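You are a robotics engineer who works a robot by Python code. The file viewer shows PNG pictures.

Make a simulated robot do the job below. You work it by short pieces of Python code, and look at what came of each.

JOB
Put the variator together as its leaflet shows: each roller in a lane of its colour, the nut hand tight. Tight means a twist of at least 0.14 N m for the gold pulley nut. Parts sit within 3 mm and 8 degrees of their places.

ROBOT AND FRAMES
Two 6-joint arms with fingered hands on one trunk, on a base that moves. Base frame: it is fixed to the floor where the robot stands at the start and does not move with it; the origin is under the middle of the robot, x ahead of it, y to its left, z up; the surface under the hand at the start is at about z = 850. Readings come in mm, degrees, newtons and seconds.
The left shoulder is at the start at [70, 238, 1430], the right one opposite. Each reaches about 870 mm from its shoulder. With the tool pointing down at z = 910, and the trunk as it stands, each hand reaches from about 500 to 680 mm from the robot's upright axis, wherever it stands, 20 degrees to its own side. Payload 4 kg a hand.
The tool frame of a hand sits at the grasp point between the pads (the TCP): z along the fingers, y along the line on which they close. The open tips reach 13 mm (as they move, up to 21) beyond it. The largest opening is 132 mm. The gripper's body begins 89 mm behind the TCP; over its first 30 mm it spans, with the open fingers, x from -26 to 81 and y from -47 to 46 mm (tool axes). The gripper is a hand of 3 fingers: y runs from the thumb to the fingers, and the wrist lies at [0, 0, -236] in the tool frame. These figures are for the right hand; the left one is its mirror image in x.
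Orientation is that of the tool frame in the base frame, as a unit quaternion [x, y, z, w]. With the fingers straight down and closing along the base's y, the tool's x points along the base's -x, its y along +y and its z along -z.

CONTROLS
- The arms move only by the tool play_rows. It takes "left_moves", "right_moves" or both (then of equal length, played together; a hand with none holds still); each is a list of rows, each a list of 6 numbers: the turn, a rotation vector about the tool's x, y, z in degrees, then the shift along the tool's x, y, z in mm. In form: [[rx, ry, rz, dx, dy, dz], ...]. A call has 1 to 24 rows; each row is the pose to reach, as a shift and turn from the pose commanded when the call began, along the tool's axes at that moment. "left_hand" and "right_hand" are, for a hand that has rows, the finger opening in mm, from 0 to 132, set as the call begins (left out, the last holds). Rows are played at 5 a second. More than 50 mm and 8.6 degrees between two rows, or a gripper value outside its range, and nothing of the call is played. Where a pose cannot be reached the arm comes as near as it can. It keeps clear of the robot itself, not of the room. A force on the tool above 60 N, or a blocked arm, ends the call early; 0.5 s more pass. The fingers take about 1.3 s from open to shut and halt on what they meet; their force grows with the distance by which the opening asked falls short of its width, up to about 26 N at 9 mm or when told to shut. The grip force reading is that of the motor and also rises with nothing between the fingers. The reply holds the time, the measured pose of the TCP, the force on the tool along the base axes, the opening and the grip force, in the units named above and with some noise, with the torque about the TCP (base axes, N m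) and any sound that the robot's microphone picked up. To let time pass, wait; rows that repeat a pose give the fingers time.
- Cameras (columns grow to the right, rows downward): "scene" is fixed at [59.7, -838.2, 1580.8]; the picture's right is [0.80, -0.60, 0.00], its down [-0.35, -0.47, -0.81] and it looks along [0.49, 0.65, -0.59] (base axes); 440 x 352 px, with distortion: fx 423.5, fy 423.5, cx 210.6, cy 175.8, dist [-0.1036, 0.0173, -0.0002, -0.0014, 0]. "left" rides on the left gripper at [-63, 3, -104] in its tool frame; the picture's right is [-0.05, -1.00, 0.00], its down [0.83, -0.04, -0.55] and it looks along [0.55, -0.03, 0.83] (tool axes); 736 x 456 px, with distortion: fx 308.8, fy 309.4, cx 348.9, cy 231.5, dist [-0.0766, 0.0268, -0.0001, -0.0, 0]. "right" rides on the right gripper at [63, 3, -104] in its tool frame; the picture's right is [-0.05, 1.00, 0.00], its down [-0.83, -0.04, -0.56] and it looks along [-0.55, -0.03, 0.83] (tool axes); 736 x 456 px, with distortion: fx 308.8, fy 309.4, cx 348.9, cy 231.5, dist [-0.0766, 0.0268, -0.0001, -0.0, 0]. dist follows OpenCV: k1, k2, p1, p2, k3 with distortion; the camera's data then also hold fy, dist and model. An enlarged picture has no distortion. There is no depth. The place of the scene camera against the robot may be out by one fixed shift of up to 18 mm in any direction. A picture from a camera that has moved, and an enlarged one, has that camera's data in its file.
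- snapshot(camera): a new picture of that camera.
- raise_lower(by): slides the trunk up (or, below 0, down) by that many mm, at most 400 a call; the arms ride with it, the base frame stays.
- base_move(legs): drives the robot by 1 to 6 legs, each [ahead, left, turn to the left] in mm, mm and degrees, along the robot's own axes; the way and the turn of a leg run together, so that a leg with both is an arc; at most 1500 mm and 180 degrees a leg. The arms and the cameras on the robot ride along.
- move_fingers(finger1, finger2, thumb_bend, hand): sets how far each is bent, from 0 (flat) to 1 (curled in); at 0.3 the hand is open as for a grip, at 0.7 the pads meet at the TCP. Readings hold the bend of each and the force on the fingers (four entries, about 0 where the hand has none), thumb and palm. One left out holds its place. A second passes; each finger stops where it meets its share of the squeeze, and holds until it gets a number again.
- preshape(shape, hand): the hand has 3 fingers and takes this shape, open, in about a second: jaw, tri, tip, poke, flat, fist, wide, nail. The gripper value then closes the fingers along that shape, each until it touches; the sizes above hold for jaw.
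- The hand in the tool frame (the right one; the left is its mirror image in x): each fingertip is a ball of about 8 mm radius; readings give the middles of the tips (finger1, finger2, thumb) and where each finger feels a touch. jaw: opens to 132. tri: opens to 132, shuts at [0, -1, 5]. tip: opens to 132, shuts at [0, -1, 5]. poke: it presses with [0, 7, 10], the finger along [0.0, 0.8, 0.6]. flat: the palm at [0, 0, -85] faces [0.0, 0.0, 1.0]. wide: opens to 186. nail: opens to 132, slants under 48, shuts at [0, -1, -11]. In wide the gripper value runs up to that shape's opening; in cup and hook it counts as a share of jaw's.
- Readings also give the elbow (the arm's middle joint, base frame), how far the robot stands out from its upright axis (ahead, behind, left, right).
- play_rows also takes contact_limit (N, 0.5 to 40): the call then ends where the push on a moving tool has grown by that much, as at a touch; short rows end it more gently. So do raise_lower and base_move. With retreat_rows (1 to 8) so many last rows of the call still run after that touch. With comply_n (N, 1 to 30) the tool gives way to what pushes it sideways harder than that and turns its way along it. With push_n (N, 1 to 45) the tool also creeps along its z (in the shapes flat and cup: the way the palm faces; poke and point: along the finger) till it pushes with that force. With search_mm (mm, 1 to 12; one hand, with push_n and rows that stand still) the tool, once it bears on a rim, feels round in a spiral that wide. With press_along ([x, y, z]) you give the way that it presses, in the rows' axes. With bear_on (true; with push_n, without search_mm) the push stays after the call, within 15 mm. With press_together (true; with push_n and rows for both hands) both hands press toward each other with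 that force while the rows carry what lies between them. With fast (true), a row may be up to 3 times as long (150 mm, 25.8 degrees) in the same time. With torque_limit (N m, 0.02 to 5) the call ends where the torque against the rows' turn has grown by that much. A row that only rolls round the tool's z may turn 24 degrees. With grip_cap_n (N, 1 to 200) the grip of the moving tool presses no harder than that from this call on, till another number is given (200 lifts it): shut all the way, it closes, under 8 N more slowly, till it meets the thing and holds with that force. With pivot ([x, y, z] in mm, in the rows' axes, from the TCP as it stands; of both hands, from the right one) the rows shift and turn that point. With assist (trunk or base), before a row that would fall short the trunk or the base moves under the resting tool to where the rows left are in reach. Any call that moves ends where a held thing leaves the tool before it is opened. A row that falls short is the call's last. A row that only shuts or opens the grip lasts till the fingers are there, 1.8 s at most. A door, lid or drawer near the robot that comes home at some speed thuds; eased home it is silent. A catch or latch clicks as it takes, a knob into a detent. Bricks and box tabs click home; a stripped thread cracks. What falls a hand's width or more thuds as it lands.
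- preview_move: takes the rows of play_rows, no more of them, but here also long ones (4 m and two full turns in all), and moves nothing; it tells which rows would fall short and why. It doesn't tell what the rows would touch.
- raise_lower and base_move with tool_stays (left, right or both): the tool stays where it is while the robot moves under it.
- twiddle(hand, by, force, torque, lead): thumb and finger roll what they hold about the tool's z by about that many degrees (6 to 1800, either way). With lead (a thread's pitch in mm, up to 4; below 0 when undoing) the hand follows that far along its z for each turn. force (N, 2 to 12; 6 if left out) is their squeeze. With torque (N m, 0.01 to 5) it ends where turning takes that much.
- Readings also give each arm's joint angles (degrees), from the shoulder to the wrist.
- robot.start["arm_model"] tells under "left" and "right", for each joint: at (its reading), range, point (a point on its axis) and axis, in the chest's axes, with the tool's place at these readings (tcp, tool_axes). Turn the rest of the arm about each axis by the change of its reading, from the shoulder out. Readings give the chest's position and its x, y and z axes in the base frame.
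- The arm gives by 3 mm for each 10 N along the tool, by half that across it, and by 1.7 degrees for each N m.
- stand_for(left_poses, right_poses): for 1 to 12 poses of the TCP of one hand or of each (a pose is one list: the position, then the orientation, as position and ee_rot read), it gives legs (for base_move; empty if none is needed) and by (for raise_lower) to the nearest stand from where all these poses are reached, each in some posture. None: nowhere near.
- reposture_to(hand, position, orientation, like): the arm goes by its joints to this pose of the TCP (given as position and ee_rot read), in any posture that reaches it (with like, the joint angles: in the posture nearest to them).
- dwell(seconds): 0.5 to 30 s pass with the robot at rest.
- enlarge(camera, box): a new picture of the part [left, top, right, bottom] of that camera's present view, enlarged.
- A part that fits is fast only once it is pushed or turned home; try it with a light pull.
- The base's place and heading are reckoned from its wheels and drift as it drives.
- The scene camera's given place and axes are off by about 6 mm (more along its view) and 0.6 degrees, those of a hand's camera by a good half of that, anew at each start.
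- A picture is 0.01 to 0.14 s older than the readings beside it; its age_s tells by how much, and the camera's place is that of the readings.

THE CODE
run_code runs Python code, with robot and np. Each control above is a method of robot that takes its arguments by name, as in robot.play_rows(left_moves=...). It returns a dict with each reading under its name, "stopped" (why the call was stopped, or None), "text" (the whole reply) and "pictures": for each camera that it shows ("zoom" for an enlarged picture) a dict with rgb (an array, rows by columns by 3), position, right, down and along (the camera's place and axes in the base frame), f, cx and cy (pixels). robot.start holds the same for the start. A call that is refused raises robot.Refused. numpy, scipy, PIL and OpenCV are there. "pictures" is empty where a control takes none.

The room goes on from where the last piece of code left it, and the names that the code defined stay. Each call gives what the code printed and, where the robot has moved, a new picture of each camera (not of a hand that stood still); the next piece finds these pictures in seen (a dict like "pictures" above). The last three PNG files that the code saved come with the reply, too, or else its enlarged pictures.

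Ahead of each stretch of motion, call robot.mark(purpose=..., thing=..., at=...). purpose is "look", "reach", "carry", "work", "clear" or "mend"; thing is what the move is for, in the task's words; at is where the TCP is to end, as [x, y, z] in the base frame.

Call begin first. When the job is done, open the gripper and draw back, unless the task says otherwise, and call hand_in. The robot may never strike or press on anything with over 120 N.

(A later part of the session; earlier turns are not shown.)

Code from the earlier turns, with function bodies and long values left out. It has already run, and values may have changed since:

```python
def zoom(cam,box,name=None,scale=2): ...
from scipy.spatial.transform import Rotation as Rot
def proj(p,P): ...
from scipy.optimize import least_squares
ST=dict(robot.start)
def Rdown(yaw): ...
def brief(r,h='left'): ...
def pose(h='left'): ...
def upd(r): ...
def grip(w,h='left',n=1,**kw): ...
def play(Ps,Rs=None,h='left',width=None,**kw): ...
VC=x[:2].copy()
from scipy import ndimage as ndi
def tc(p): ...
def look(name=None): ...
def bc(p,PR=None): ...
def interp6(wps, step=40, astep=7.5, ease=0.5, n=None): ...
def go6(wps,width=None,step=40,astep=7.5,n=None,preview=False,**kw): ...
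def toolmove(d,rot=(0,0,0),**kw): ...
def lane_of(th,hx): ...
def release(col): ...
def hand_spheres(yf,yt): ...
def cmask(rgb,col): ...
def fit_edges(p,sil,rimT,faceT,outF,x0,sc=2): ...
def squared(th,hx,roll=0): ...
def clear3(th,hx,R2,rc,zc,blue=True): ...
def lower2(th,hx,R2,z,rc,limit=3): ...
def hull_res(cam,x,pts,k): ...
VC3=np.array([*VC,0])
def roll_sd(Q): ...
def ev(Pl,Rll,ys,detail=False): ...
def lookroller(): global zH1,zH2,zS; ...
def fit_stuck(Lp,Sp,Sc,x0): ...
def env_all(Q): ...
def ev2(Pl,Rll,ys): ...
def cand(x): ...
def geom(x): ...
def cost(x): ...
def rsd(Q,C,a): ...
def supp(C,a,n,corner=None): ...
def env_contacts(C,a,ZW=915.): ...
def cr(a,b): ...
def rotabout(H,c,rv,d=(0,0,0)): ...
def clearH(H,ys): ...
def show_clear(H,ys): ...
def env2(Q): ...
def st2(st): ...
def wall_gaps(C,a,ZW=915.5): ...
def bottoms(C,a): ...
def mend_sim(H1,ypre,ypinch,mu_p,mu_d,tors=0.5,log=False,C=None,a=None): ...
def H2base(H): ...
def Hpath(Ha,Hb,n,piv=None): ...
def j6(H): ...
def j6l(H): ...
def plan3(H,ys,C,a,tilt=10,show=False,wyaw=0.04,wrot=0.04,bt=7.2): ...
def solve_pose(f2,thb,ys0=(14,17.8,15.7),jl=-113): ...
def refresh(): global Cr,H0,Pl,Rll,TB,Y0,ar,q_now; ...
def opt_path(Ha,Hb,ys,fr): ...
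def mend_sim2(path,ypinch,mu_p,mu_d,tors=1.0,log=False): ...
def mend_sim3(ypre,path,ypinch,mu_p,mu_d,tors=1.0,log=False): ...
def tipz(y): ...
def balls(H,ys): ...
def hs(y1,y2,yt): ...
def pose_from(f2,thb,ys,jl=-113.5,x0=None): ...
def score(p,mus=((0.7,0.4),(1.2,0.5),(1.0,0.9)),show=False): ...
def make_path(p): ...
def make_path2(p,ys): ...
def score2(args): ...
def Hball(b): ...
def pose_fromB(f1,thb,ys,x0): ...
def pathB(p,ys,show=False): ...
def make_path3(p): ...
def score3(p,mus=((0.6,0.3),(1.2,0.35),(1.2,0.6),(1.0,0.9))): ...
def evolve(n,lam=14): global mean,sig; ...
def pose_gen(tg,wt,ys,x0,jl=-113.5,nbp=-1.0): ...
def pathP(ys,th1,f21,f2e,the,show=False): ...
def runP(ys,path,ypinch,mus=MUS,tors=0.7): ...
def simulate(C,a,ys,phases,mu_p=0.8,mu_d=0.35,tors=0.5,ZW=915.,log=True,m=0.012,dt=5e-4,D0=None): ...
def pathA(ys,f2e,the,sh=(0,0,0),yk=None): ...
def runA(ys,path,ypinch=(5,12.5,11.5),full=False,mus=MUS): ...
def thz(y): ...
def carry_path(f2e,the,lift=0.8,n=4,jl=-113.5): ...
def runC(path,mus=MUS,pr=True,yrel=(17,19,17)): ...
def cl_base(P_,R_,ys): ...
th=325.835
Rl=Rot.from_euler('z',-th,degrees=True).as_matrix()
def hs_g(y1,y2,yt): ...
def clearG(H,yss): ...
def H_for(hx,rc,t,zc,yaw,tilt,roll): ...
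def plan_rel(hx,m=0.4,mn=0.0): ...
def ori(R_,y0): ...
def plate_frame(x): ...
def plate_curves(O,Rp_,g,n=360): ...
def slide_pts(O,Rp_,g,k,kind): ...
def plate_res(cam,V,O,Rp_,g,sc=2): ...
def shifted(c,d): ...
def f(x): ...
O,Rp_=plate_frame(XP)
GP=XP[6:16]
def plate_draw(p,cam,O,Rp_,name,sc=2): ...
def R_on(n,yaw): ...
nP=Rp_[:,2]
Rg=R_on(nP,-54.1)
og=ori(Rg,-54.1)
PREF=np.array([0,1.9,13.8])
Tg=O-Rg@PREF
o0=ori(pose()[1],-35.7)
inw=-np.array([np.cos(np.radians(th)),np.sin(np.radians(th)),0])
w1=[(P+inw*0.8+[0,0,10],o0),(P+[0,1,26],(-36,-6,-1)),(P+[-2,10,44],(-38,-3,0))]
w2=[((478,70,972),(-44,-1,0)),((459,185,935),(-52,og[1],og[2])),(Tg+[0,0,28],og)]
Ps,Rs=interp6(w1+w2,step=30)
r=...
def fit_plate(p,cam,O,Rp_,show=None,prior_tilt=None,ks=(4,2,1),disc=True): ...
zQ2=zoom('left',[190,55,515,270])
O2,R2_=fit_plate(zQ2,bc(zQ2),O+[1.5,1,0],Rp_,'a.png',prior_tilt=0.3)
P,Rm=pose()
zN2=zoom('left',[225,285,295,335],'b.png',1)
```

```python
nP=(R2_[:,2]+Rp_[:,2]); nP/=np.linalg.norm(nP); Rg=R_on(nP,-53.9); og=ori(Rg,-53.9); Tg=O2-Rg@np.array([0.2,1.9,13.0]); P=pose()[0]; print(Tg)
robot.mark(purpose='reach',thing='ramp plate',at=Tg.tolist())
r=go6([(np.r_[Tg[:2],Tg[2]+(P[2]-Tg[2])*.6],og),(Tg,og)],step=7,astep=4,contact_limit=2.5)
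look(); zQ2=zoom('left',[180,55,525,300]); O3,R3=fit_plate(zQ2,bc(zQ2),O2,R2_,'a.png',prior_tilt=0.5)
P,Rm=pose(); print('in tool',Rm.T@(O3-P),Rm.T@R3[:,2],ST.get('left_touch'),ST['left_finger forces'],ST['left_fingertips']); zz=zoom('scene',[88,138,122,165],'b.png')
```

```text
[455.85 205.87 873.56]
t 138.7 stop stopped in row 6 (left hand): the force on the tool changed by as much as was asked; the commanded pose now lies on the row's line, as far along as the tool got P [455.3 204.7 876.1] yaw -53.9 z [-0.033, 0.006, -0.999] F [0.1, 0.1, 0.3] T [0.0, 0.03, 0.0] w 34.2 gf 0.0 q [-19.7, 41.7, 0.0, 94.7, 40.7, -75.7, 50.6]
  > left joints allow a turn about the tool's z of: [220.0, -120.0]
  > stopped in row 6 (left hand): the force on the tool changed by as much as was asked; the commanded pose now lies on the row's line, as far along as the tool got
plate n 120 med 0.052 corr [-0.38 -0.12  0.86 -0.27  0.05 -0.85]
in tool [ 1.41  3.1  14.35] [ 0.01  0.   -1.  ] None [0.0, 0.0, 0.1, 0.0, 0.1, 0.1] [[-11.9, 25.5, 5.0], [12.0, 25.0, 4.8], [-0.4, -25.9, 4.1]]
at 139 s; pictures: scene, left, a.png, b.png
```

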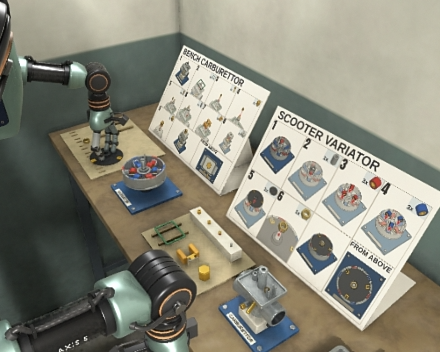

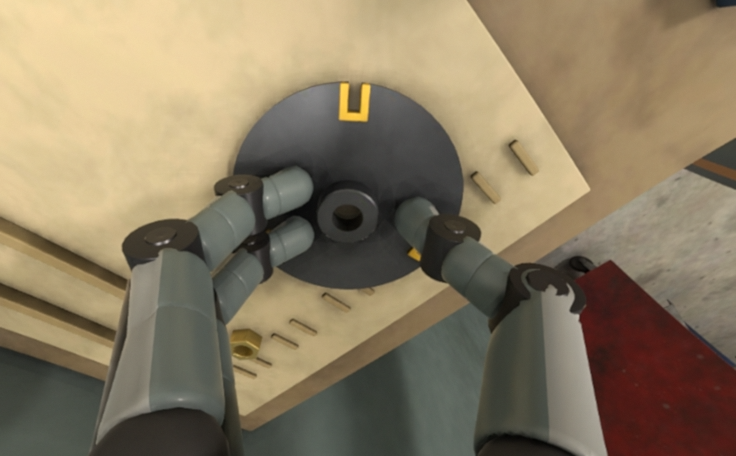

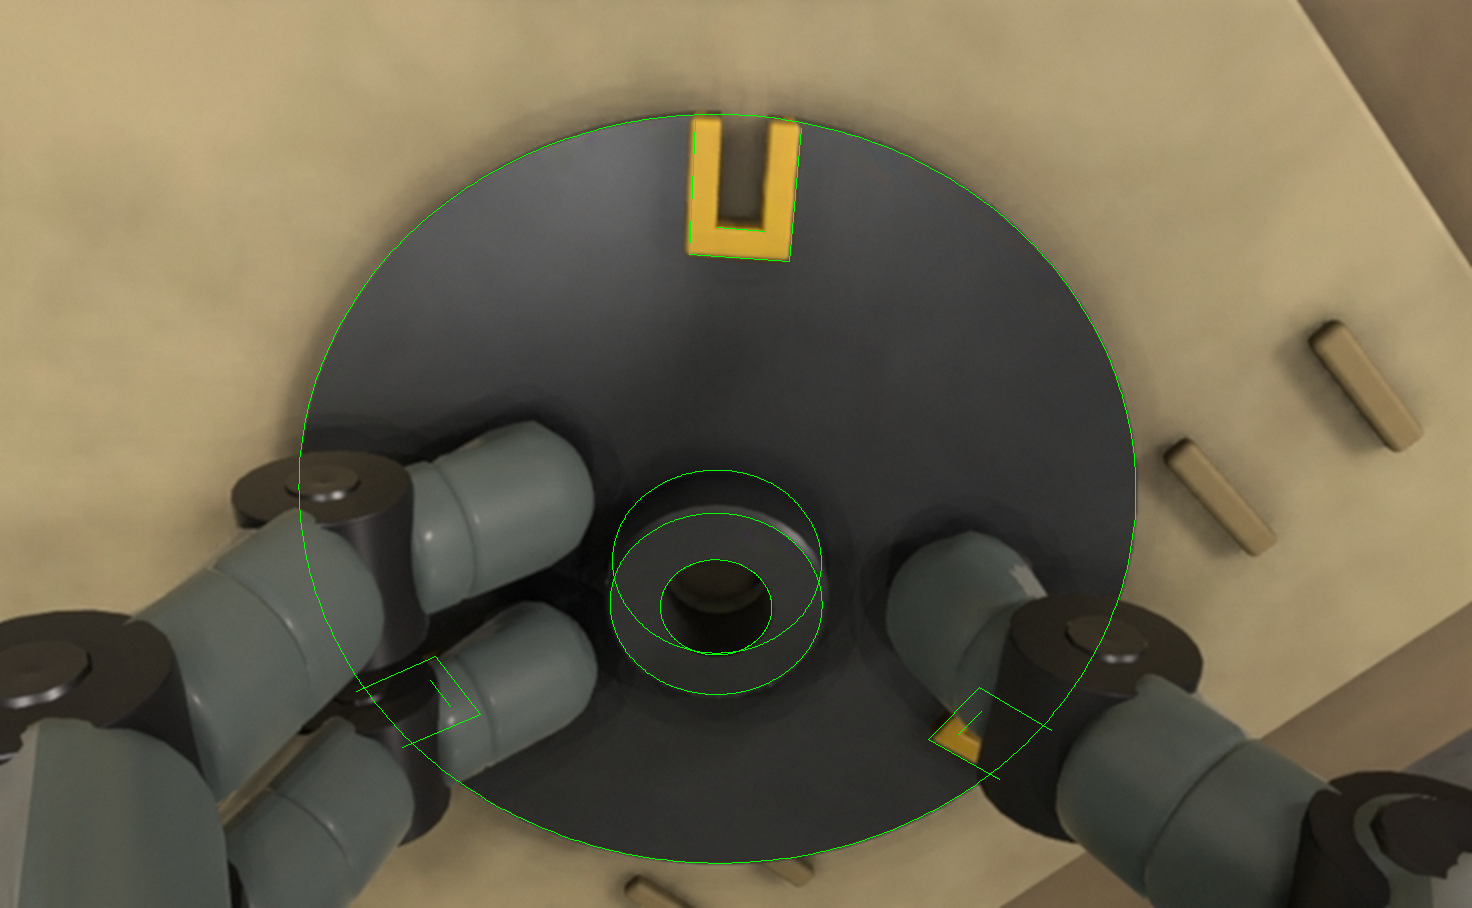

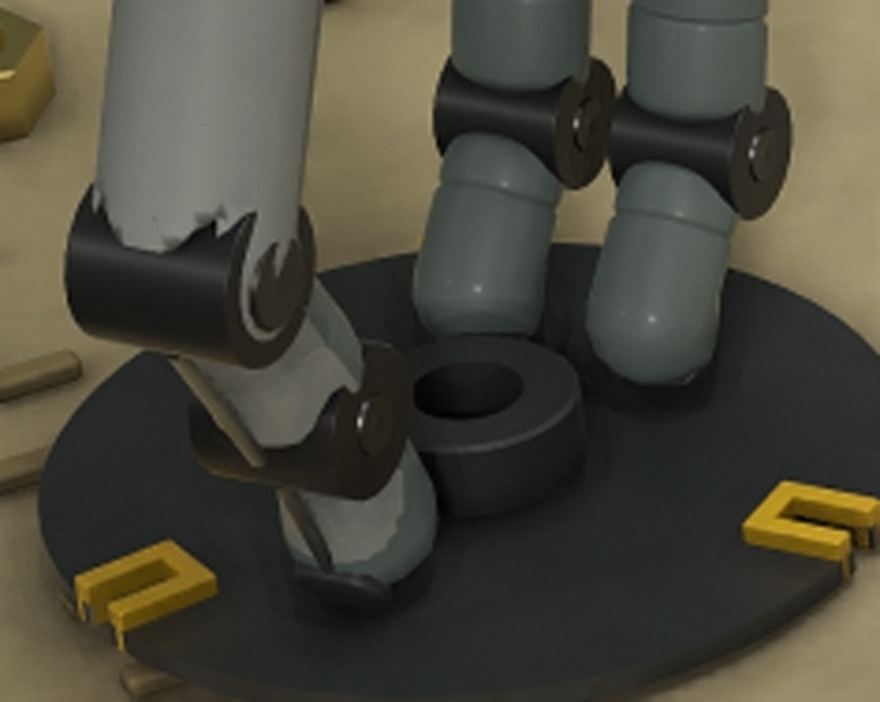

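```python
r=toolmove((1.1,1.1,0.7))
print(ST.get('left_touch'),ST['left_finger forces'])
r=grip(0,grip_cap_n=16)
look(); zQ2=zoom('left',[180,55,525,300]); O3,R3=fit_plate(zQ2,bc(zQ2),O3,R3,'a.png',prior_tilt=1)
P,Rm=pose(); print('in tool',Rm.T@(O3-P),Rm.T@R3[:,2]); zz=zoom('scene',[88,138,122,165],'b.png')
```

```text
t 139.3 stop None P [454.8 205.7 875.5] yaw -53.9 z [-0.032, 0.007, -0.999] F [0.6, -0.9, 1.2] T [0.02, -0.02, 0.0] w 34.2 gf 0.1 q [-19.7, 41.8, 0.0, 94.5, 40.9, -75.5, 50.5]
  > left joints allow a turn about the tool's z of: [220.0, -120.0]
[None, [11.2, 24.3, 15.7], [1.0, -29.0, 14.3]] [0.1, 0.9, 0.0, 0.0, 1.1, 0.0]
t 140.0 stop None P [454.3 206.2 875.6] yaw -53.9 z [-0.033, 0.006, -0.999] F [1.5, 0.0, 2.8] T [0.02, 0.01, 0.0] w 21.4 gf 0.2 q [-19.8, 41.9, 0.0, 94.5, 41.0, -75.5, 50.5]
  > left joints allow a turn about the tool's z of: [220.0, -120.0]
[[-12.3, 19.4, 5.4], [12.4, 17.8, 5.0], [0.1, -19.9, 3.0]] [0.5, 1.7, 0.0, 0.0, 1.1, 0.0] [[-7.9, 14.1, 4.7], [9.5, 15.9, 12.3], [-1.7, -21.3, 14.4]]
plate n 114 med 0.047 corr [-1.14  0.76 -0.22  0.05 -0.05  0.62]
in tool [-0.09  2.92 14.19] [ 0.01  0.   -1.  ]
at 140 s; pictures: scene, left, a.png, b.png
```

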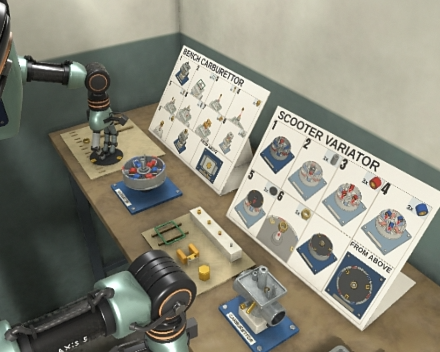

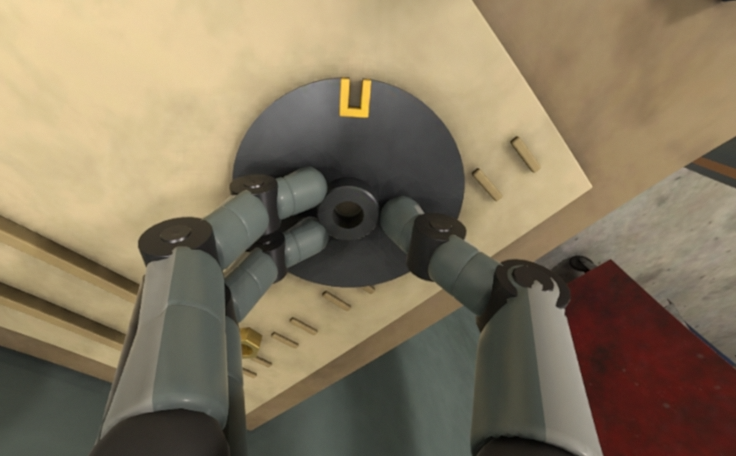

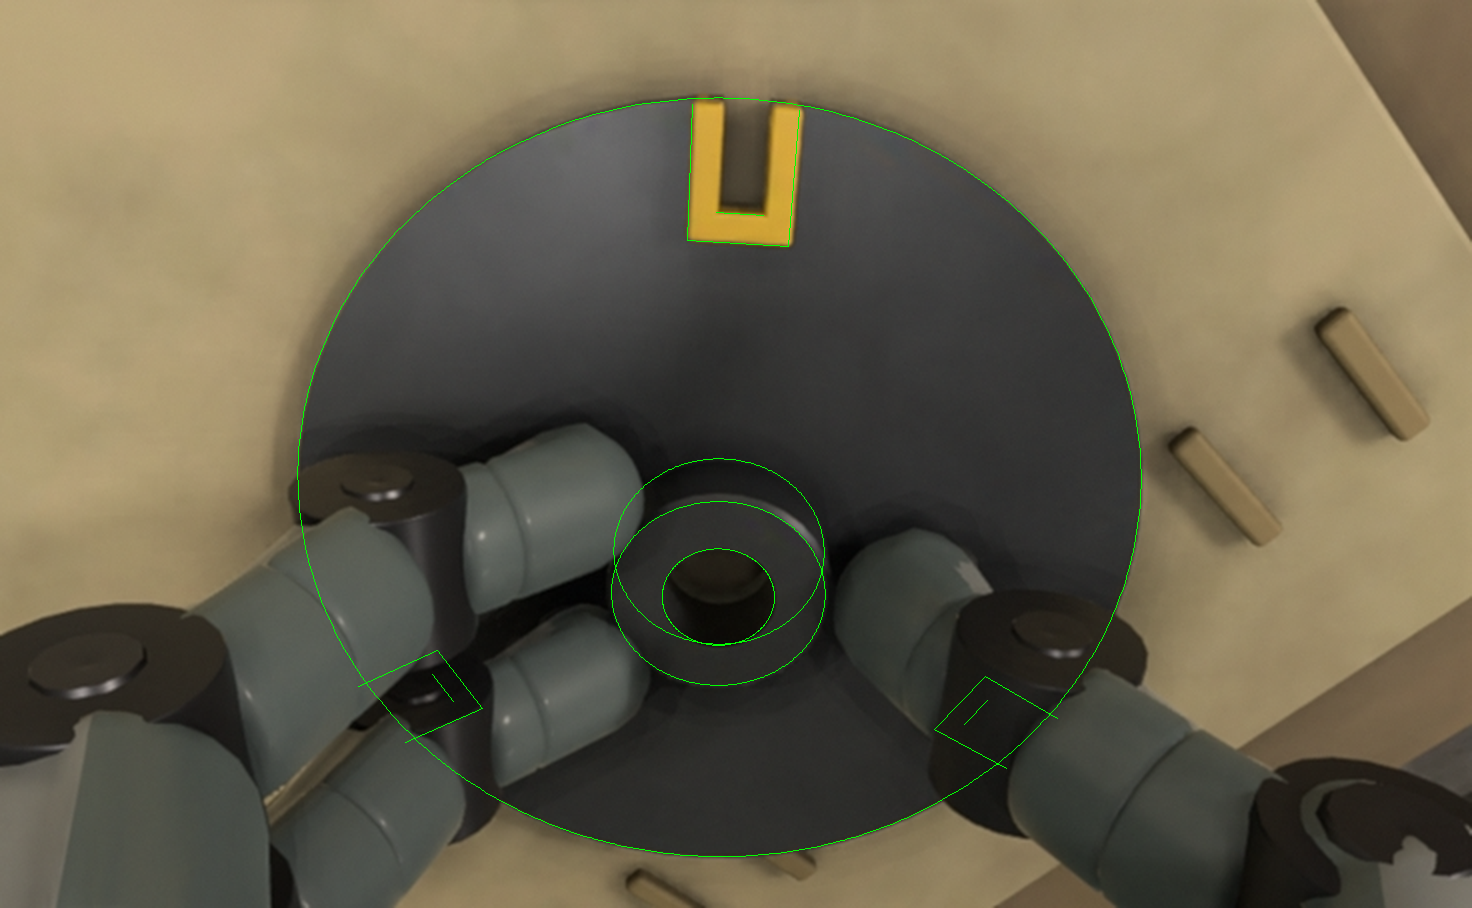

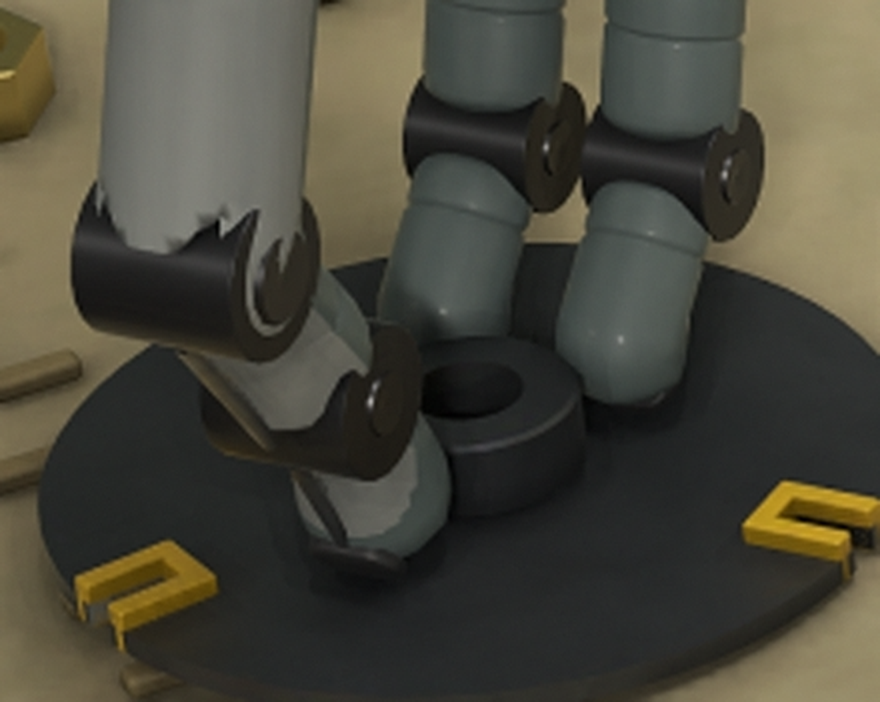

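```python
r=grip(0,n=2)
look(); zQ2=zoom('left',[180,55,525,300]); O3,R3=fit_plate(zQ2,bc(zQ2),O3,R3,'a.png',prior_tilt=1)
P,Rm=pose(); print('in tool',Rm.T@(O3-P),Rm.T@R3[:,2]); zz=zoom('scene',[88,138,122,165],'b.png')
```

```text
t 140.9 stop None P [454.1 205.8 873.9] yaw -53.9 z [-0.033, 0.006, -0.999] F [-0.3, 0.2, 0.5] T [0.01, -0.02, 0.01] w 17.7 gf 15.8 q [-19.8, 41.9, 0.0, 94.5, 41.0, -75.5, 50.5]
  > left joints allow a turn about the tool's z of: [220.0, -120.0]
[[-11.9, 16.1, 5.4], [12.6, 14.9, 5.1], [0.3, -16.6, 2.8]] [6.8, 7.5, 0.0, 0.0, 13.5, 0.0] [[-6.6, 12.8, 5.2], [7.9, 10.6, 6.0], [-1.2, -9.7, 4.3]]
plate n 112 med 0.052 corr [-0.13 -0.14 -0.69  0.05  0.03  0.78]
in tool [-0.09  2.7  13.87] [ 0.01  0.   -1.  ]
at 141 s; pictures: scene, left, a.png, b.png
```

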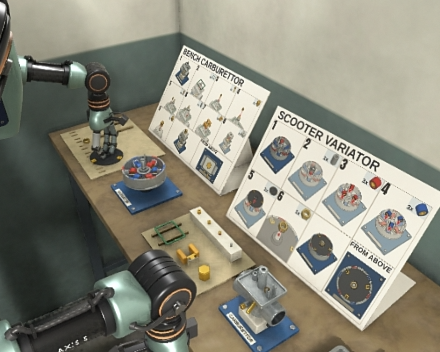

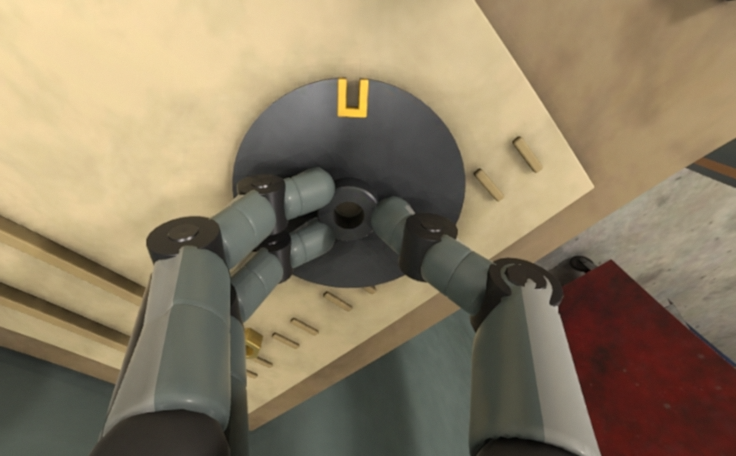

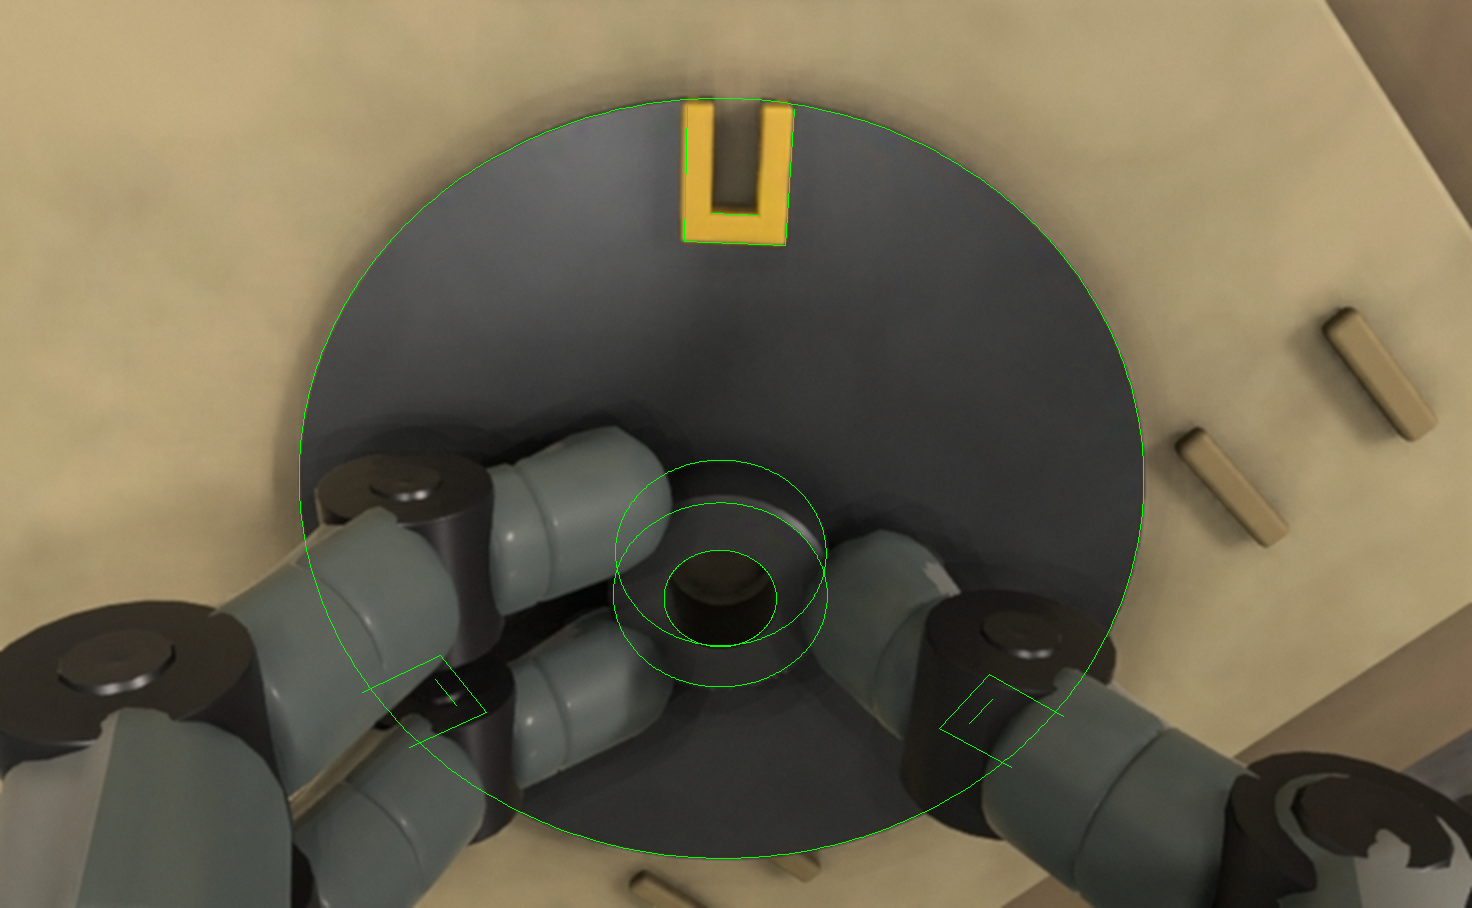

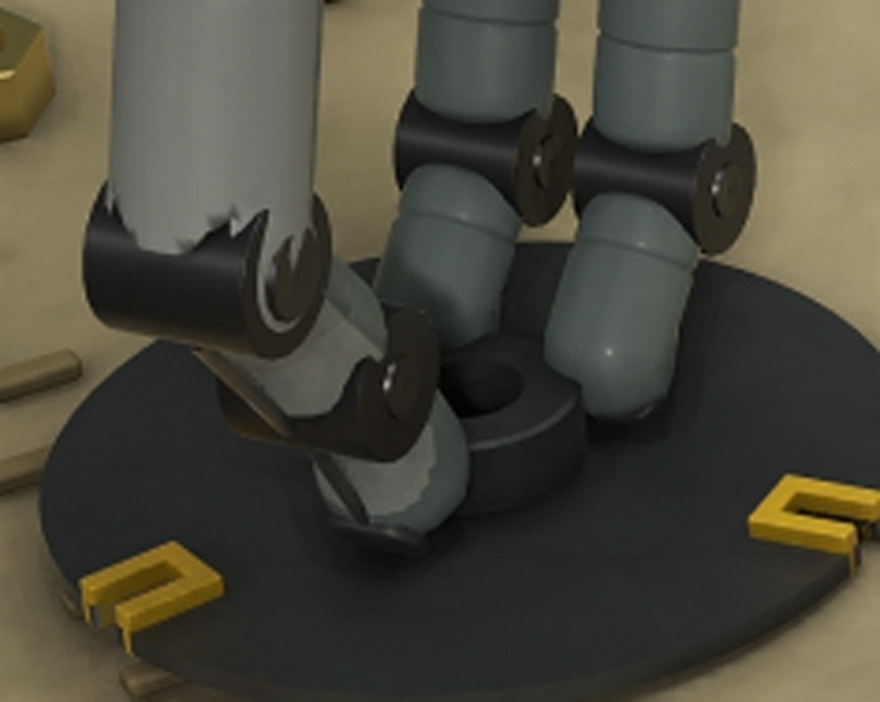

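```python
P,Rm=pose(); Ot=Rm.T@(O3-P); Rtp=Rm.T@R3
robot.mark(purpose='carry',thing='ramp plate',at=[float(VC[0]),float(VC[1]),943.5])
r=play([P+[0,0,d] for d in (3,8,15,20)],[Rm]*4)
def plate_in_hand(name='a.png'):
    global zQ2,Ot,Rtp
    zQ2=zoom('left',[180,55,525,300]); Ot,Rtp=fit_plate(zQ2,tc(zQ2),Ot,Rtp,name,prior_tilt=2); print('plate in tool',Ot,'tilt',np.degrees(Rtp[:2,2]),'az',np.degrees(np.arctan2(Rtp[1,0],Rtp[0,0])).round(2))
print('before',Ot,np.degrees(Rtp[:2,2]),np.degrees(np.arctan2(Rtp[1,0],Rtp[0,0])))
plate_in_hand(); print(ST['left_fingertips'],ST['left_finger forces'],ST.get('left_touch')); zz=zoom('scene',[84,132,126,165],'b.png')
```

```text
t 142.0 stop None P [455.2 205.9 894.5] yaw -53.9 z [-0.031, 0.009, -0.999] F [0.4, 0.1, -1.8] T [-0.03, 0.0, 0.01] w 17.1 gf 16.0 q [-21.3, 45.4, 0.0, 97.9, 43.6, -76.2, 53.2]
  > left joints allow a turn about the tool's z of: [220.0, -120.0]
before [-0.09  2.7  13.87] [0.37 0.05] 59.355859992322145
plate n 104 med 0.045 corr [ 0.09  0.    0.44 -1.02  0.34 -0.7 ]
plate in tool [-0.    2.7  14.31] tilt [ 0.03 -0.98] az 58.65
[[-11.9, 16.1, 5.4], [12.6, 14.9, 5.1], [0.3, -16.6, 2.8]] [6.4, 7.4, 0.1, 0.0, 12.4, 0.1] [[-8.0, 13.5, 4.7], [7.4, 10.5, 5.5], [-1.2, -10.0, 5.0]]
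at 142 s; pictures: scene, left, a.png, b.png
```

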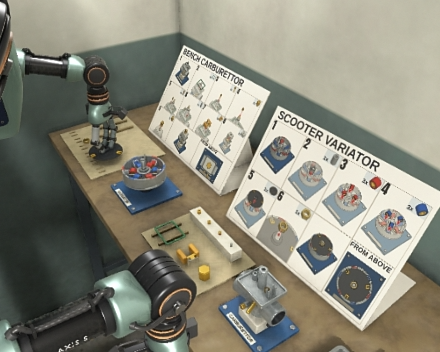

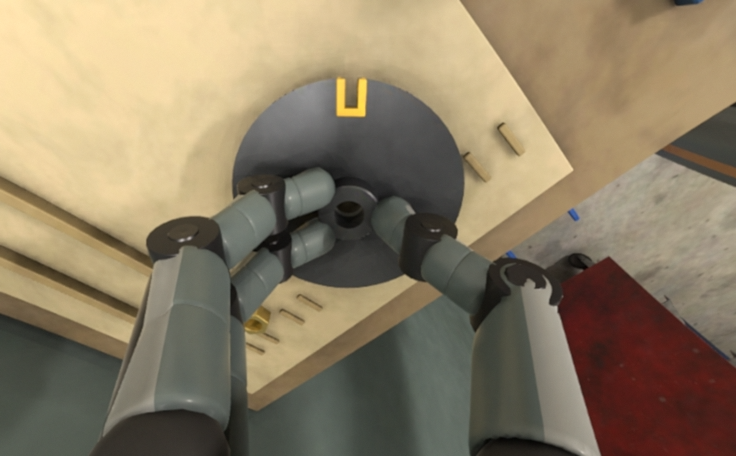

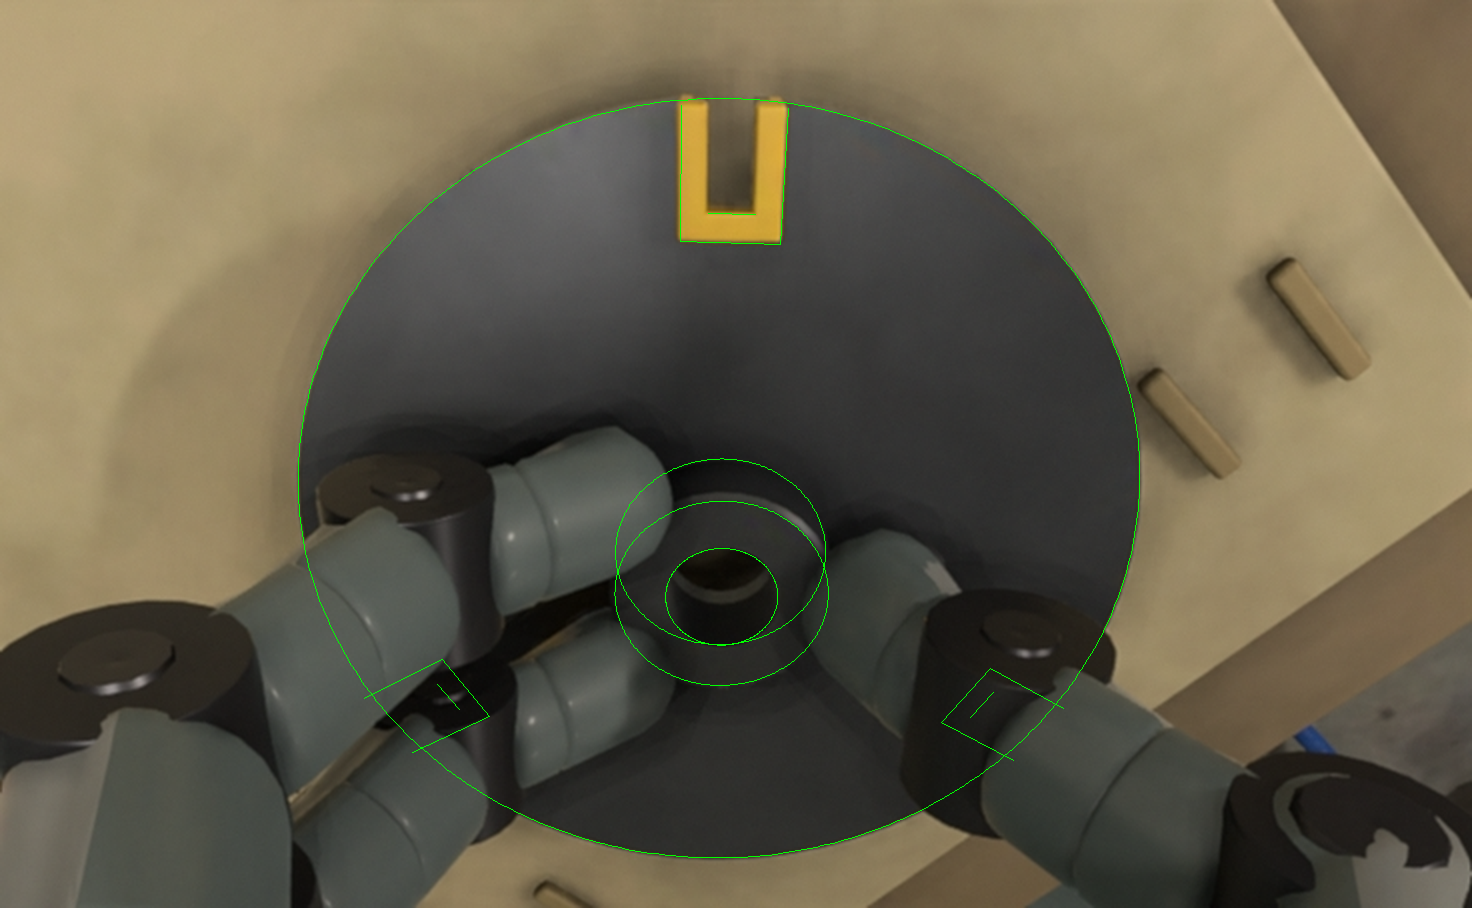

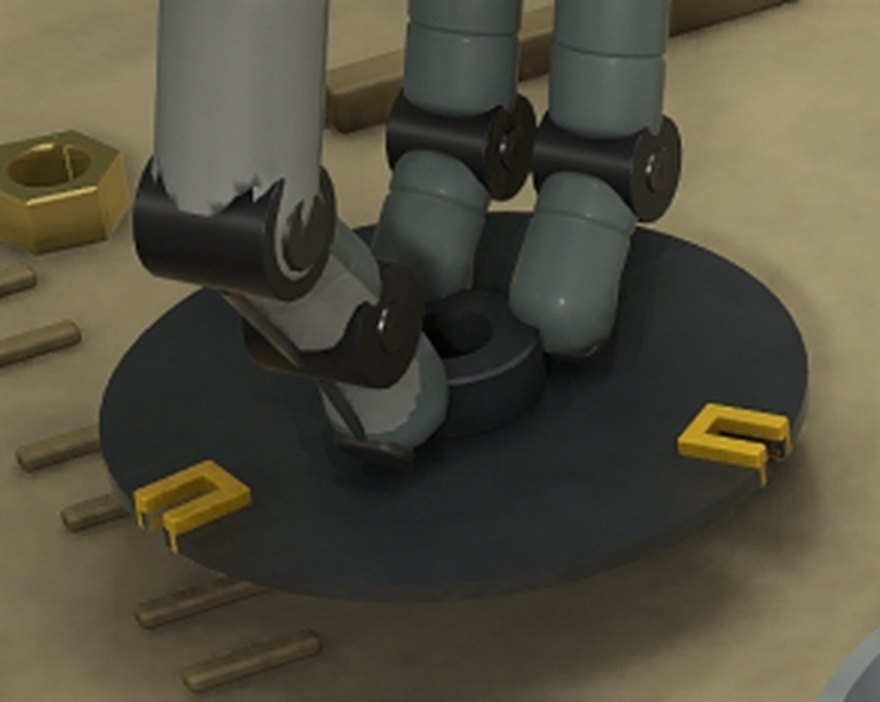

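```python
r=upd(robot.dwell(seconds=1.0)); brief(r); plate_in_hand(); print(ST['left_fingertips'],ST['left_finger forces'],ST.get('left_mean force'))
```

```text
t 143.0 stop None P [454.9 205.4 894.7] yaw -53.9 z [-0.034, 0.008, -0.999] F [-0.6, -0.1, -2.4] T [-0.01, 0.02, 0.03] w 17.1 gf 16.0 q [-21.3, 45.4, 0.0, 98.0, 43.7, -76.3, 53.2]
plate n 107 med 0.05 corr [-0.   -0.    0.01  0.03 -0.01 -0.01]
plate in tool [-0.01  2.7  14.32] tilt [ 0.03 -0.95] az 58.65
[[-11.9, 16.1, 5.4], [12.6, 14.9, 5.1], [0.3, -16.6, 2.8]] [6.3, 7.3, 0.0, 0.0, 12.4, 0.0] [0.27, 0.05, -1.93]
at 143 s; pictures: scene, a.png
```

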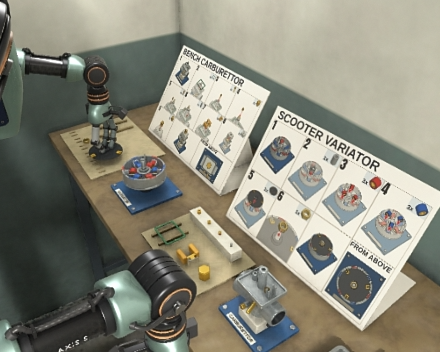

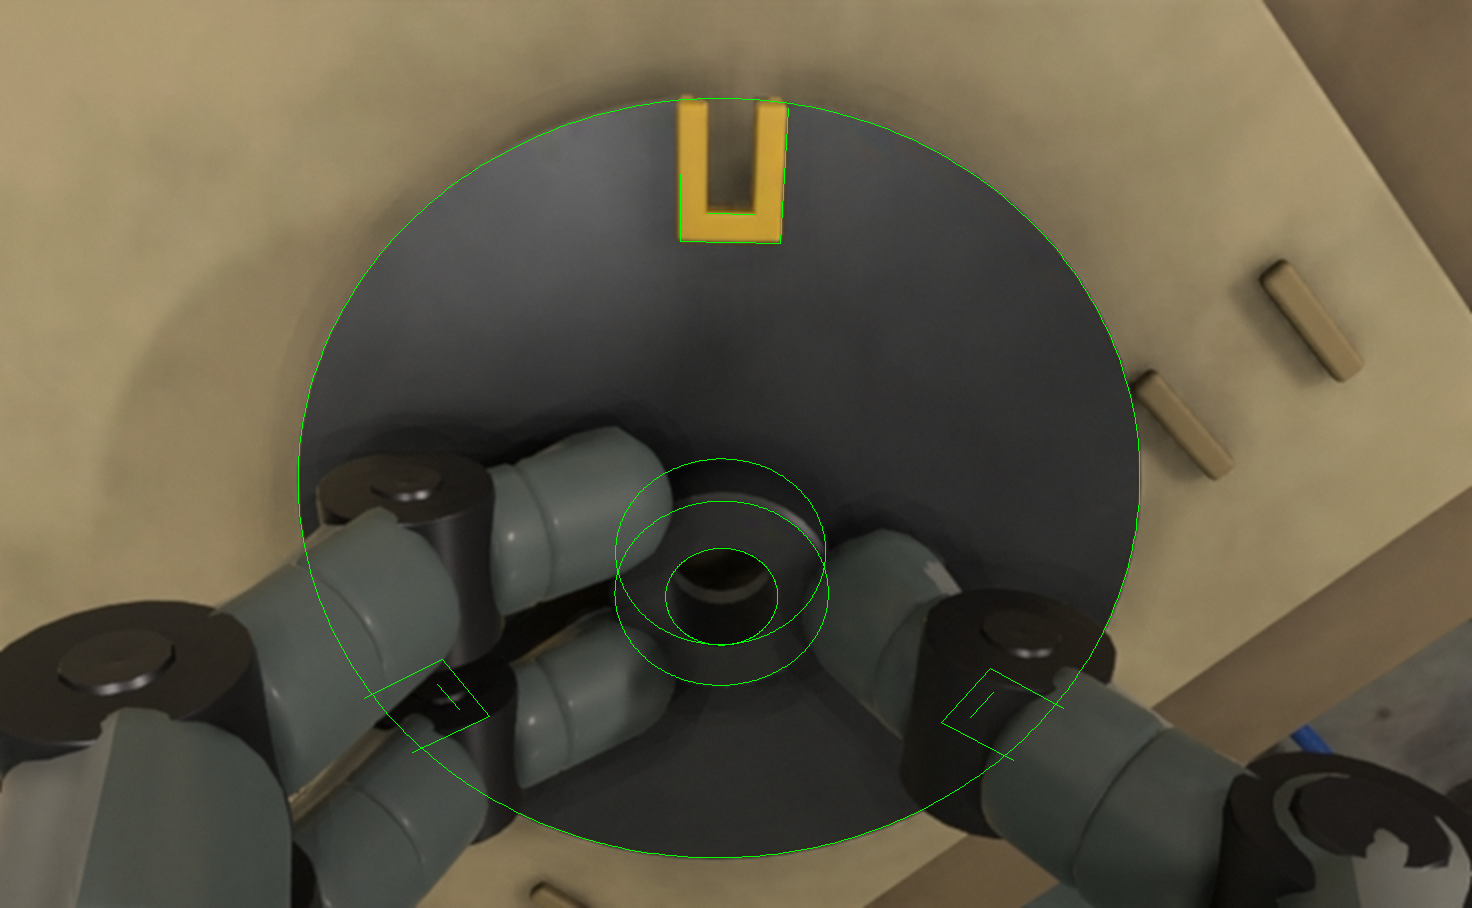

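```python
RPT=Rot.from_euler('z',55.835,degrees=True).as_matrix()
def tool_for(zdisc,d=(0,0),daz=0):
    R_=Rot.from_euler('z',daz,degrees=True).as_matrix()@RPT@Rtp.T; return np.array([VC[0]+d[0],VC[1]+d[1],zdisc])-R_@Ot,R_
Pt,Rtt=tool_for(967); ot=ori(Rtt,-64); print(Pt,ot)
P=pose()[0]
wc=[(P+[2,-12,45],(-55,1,1)),((462,115,984),(-59,ot[1],ot[2])),(Pt+[0,25,5],ot),(Pt,ot)]
if go6(wc,step=24,preview=True):
    r=go6(wc,step=24)
    look(); plate_in_hand(); zH2=zoom('left',[170,0,540,330],'c.png',2); zH3=zoom('scene',[108,128,176,185],'b.png')
```

```text
[467.45  -7.86 981.36] (np.float64(-65.51306663487541), np.float64(0.9481059123296831), np.float64(0.03424817475715594))
12 every row is in reach
t 145.6 stop stopped in row 11 (left hand): the held thing left the tool; the commanded pose is now the measured one P [465.8  42.4 986.9] yaw -64.6 z [-0.015, -0.012, -1.0] F [0.7, -0.2, 0.5] T [0.01, 0.02, 0.03] w 5.5 gf 15.6 q [-10.1, 19.2, 0.0, 119.7, 20.8, -108.5, 46.9]
  > left joints allow a turn about the tool's z of: [210.0, -120.0]
  > stopped in row 11 (left hand): the held thing left the tool; the commanded pose is now the measured one
plate n 28 med 0.132 corr [ 1.36  0.41  4.64 -1.84 13.02  1.76]
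plate in tool [ 1.36  3.1  18.96] tilt [-12.8   -2.97] az 61.3
at 146 s; pictures: scene, left, a.png, c.png, b.png
```

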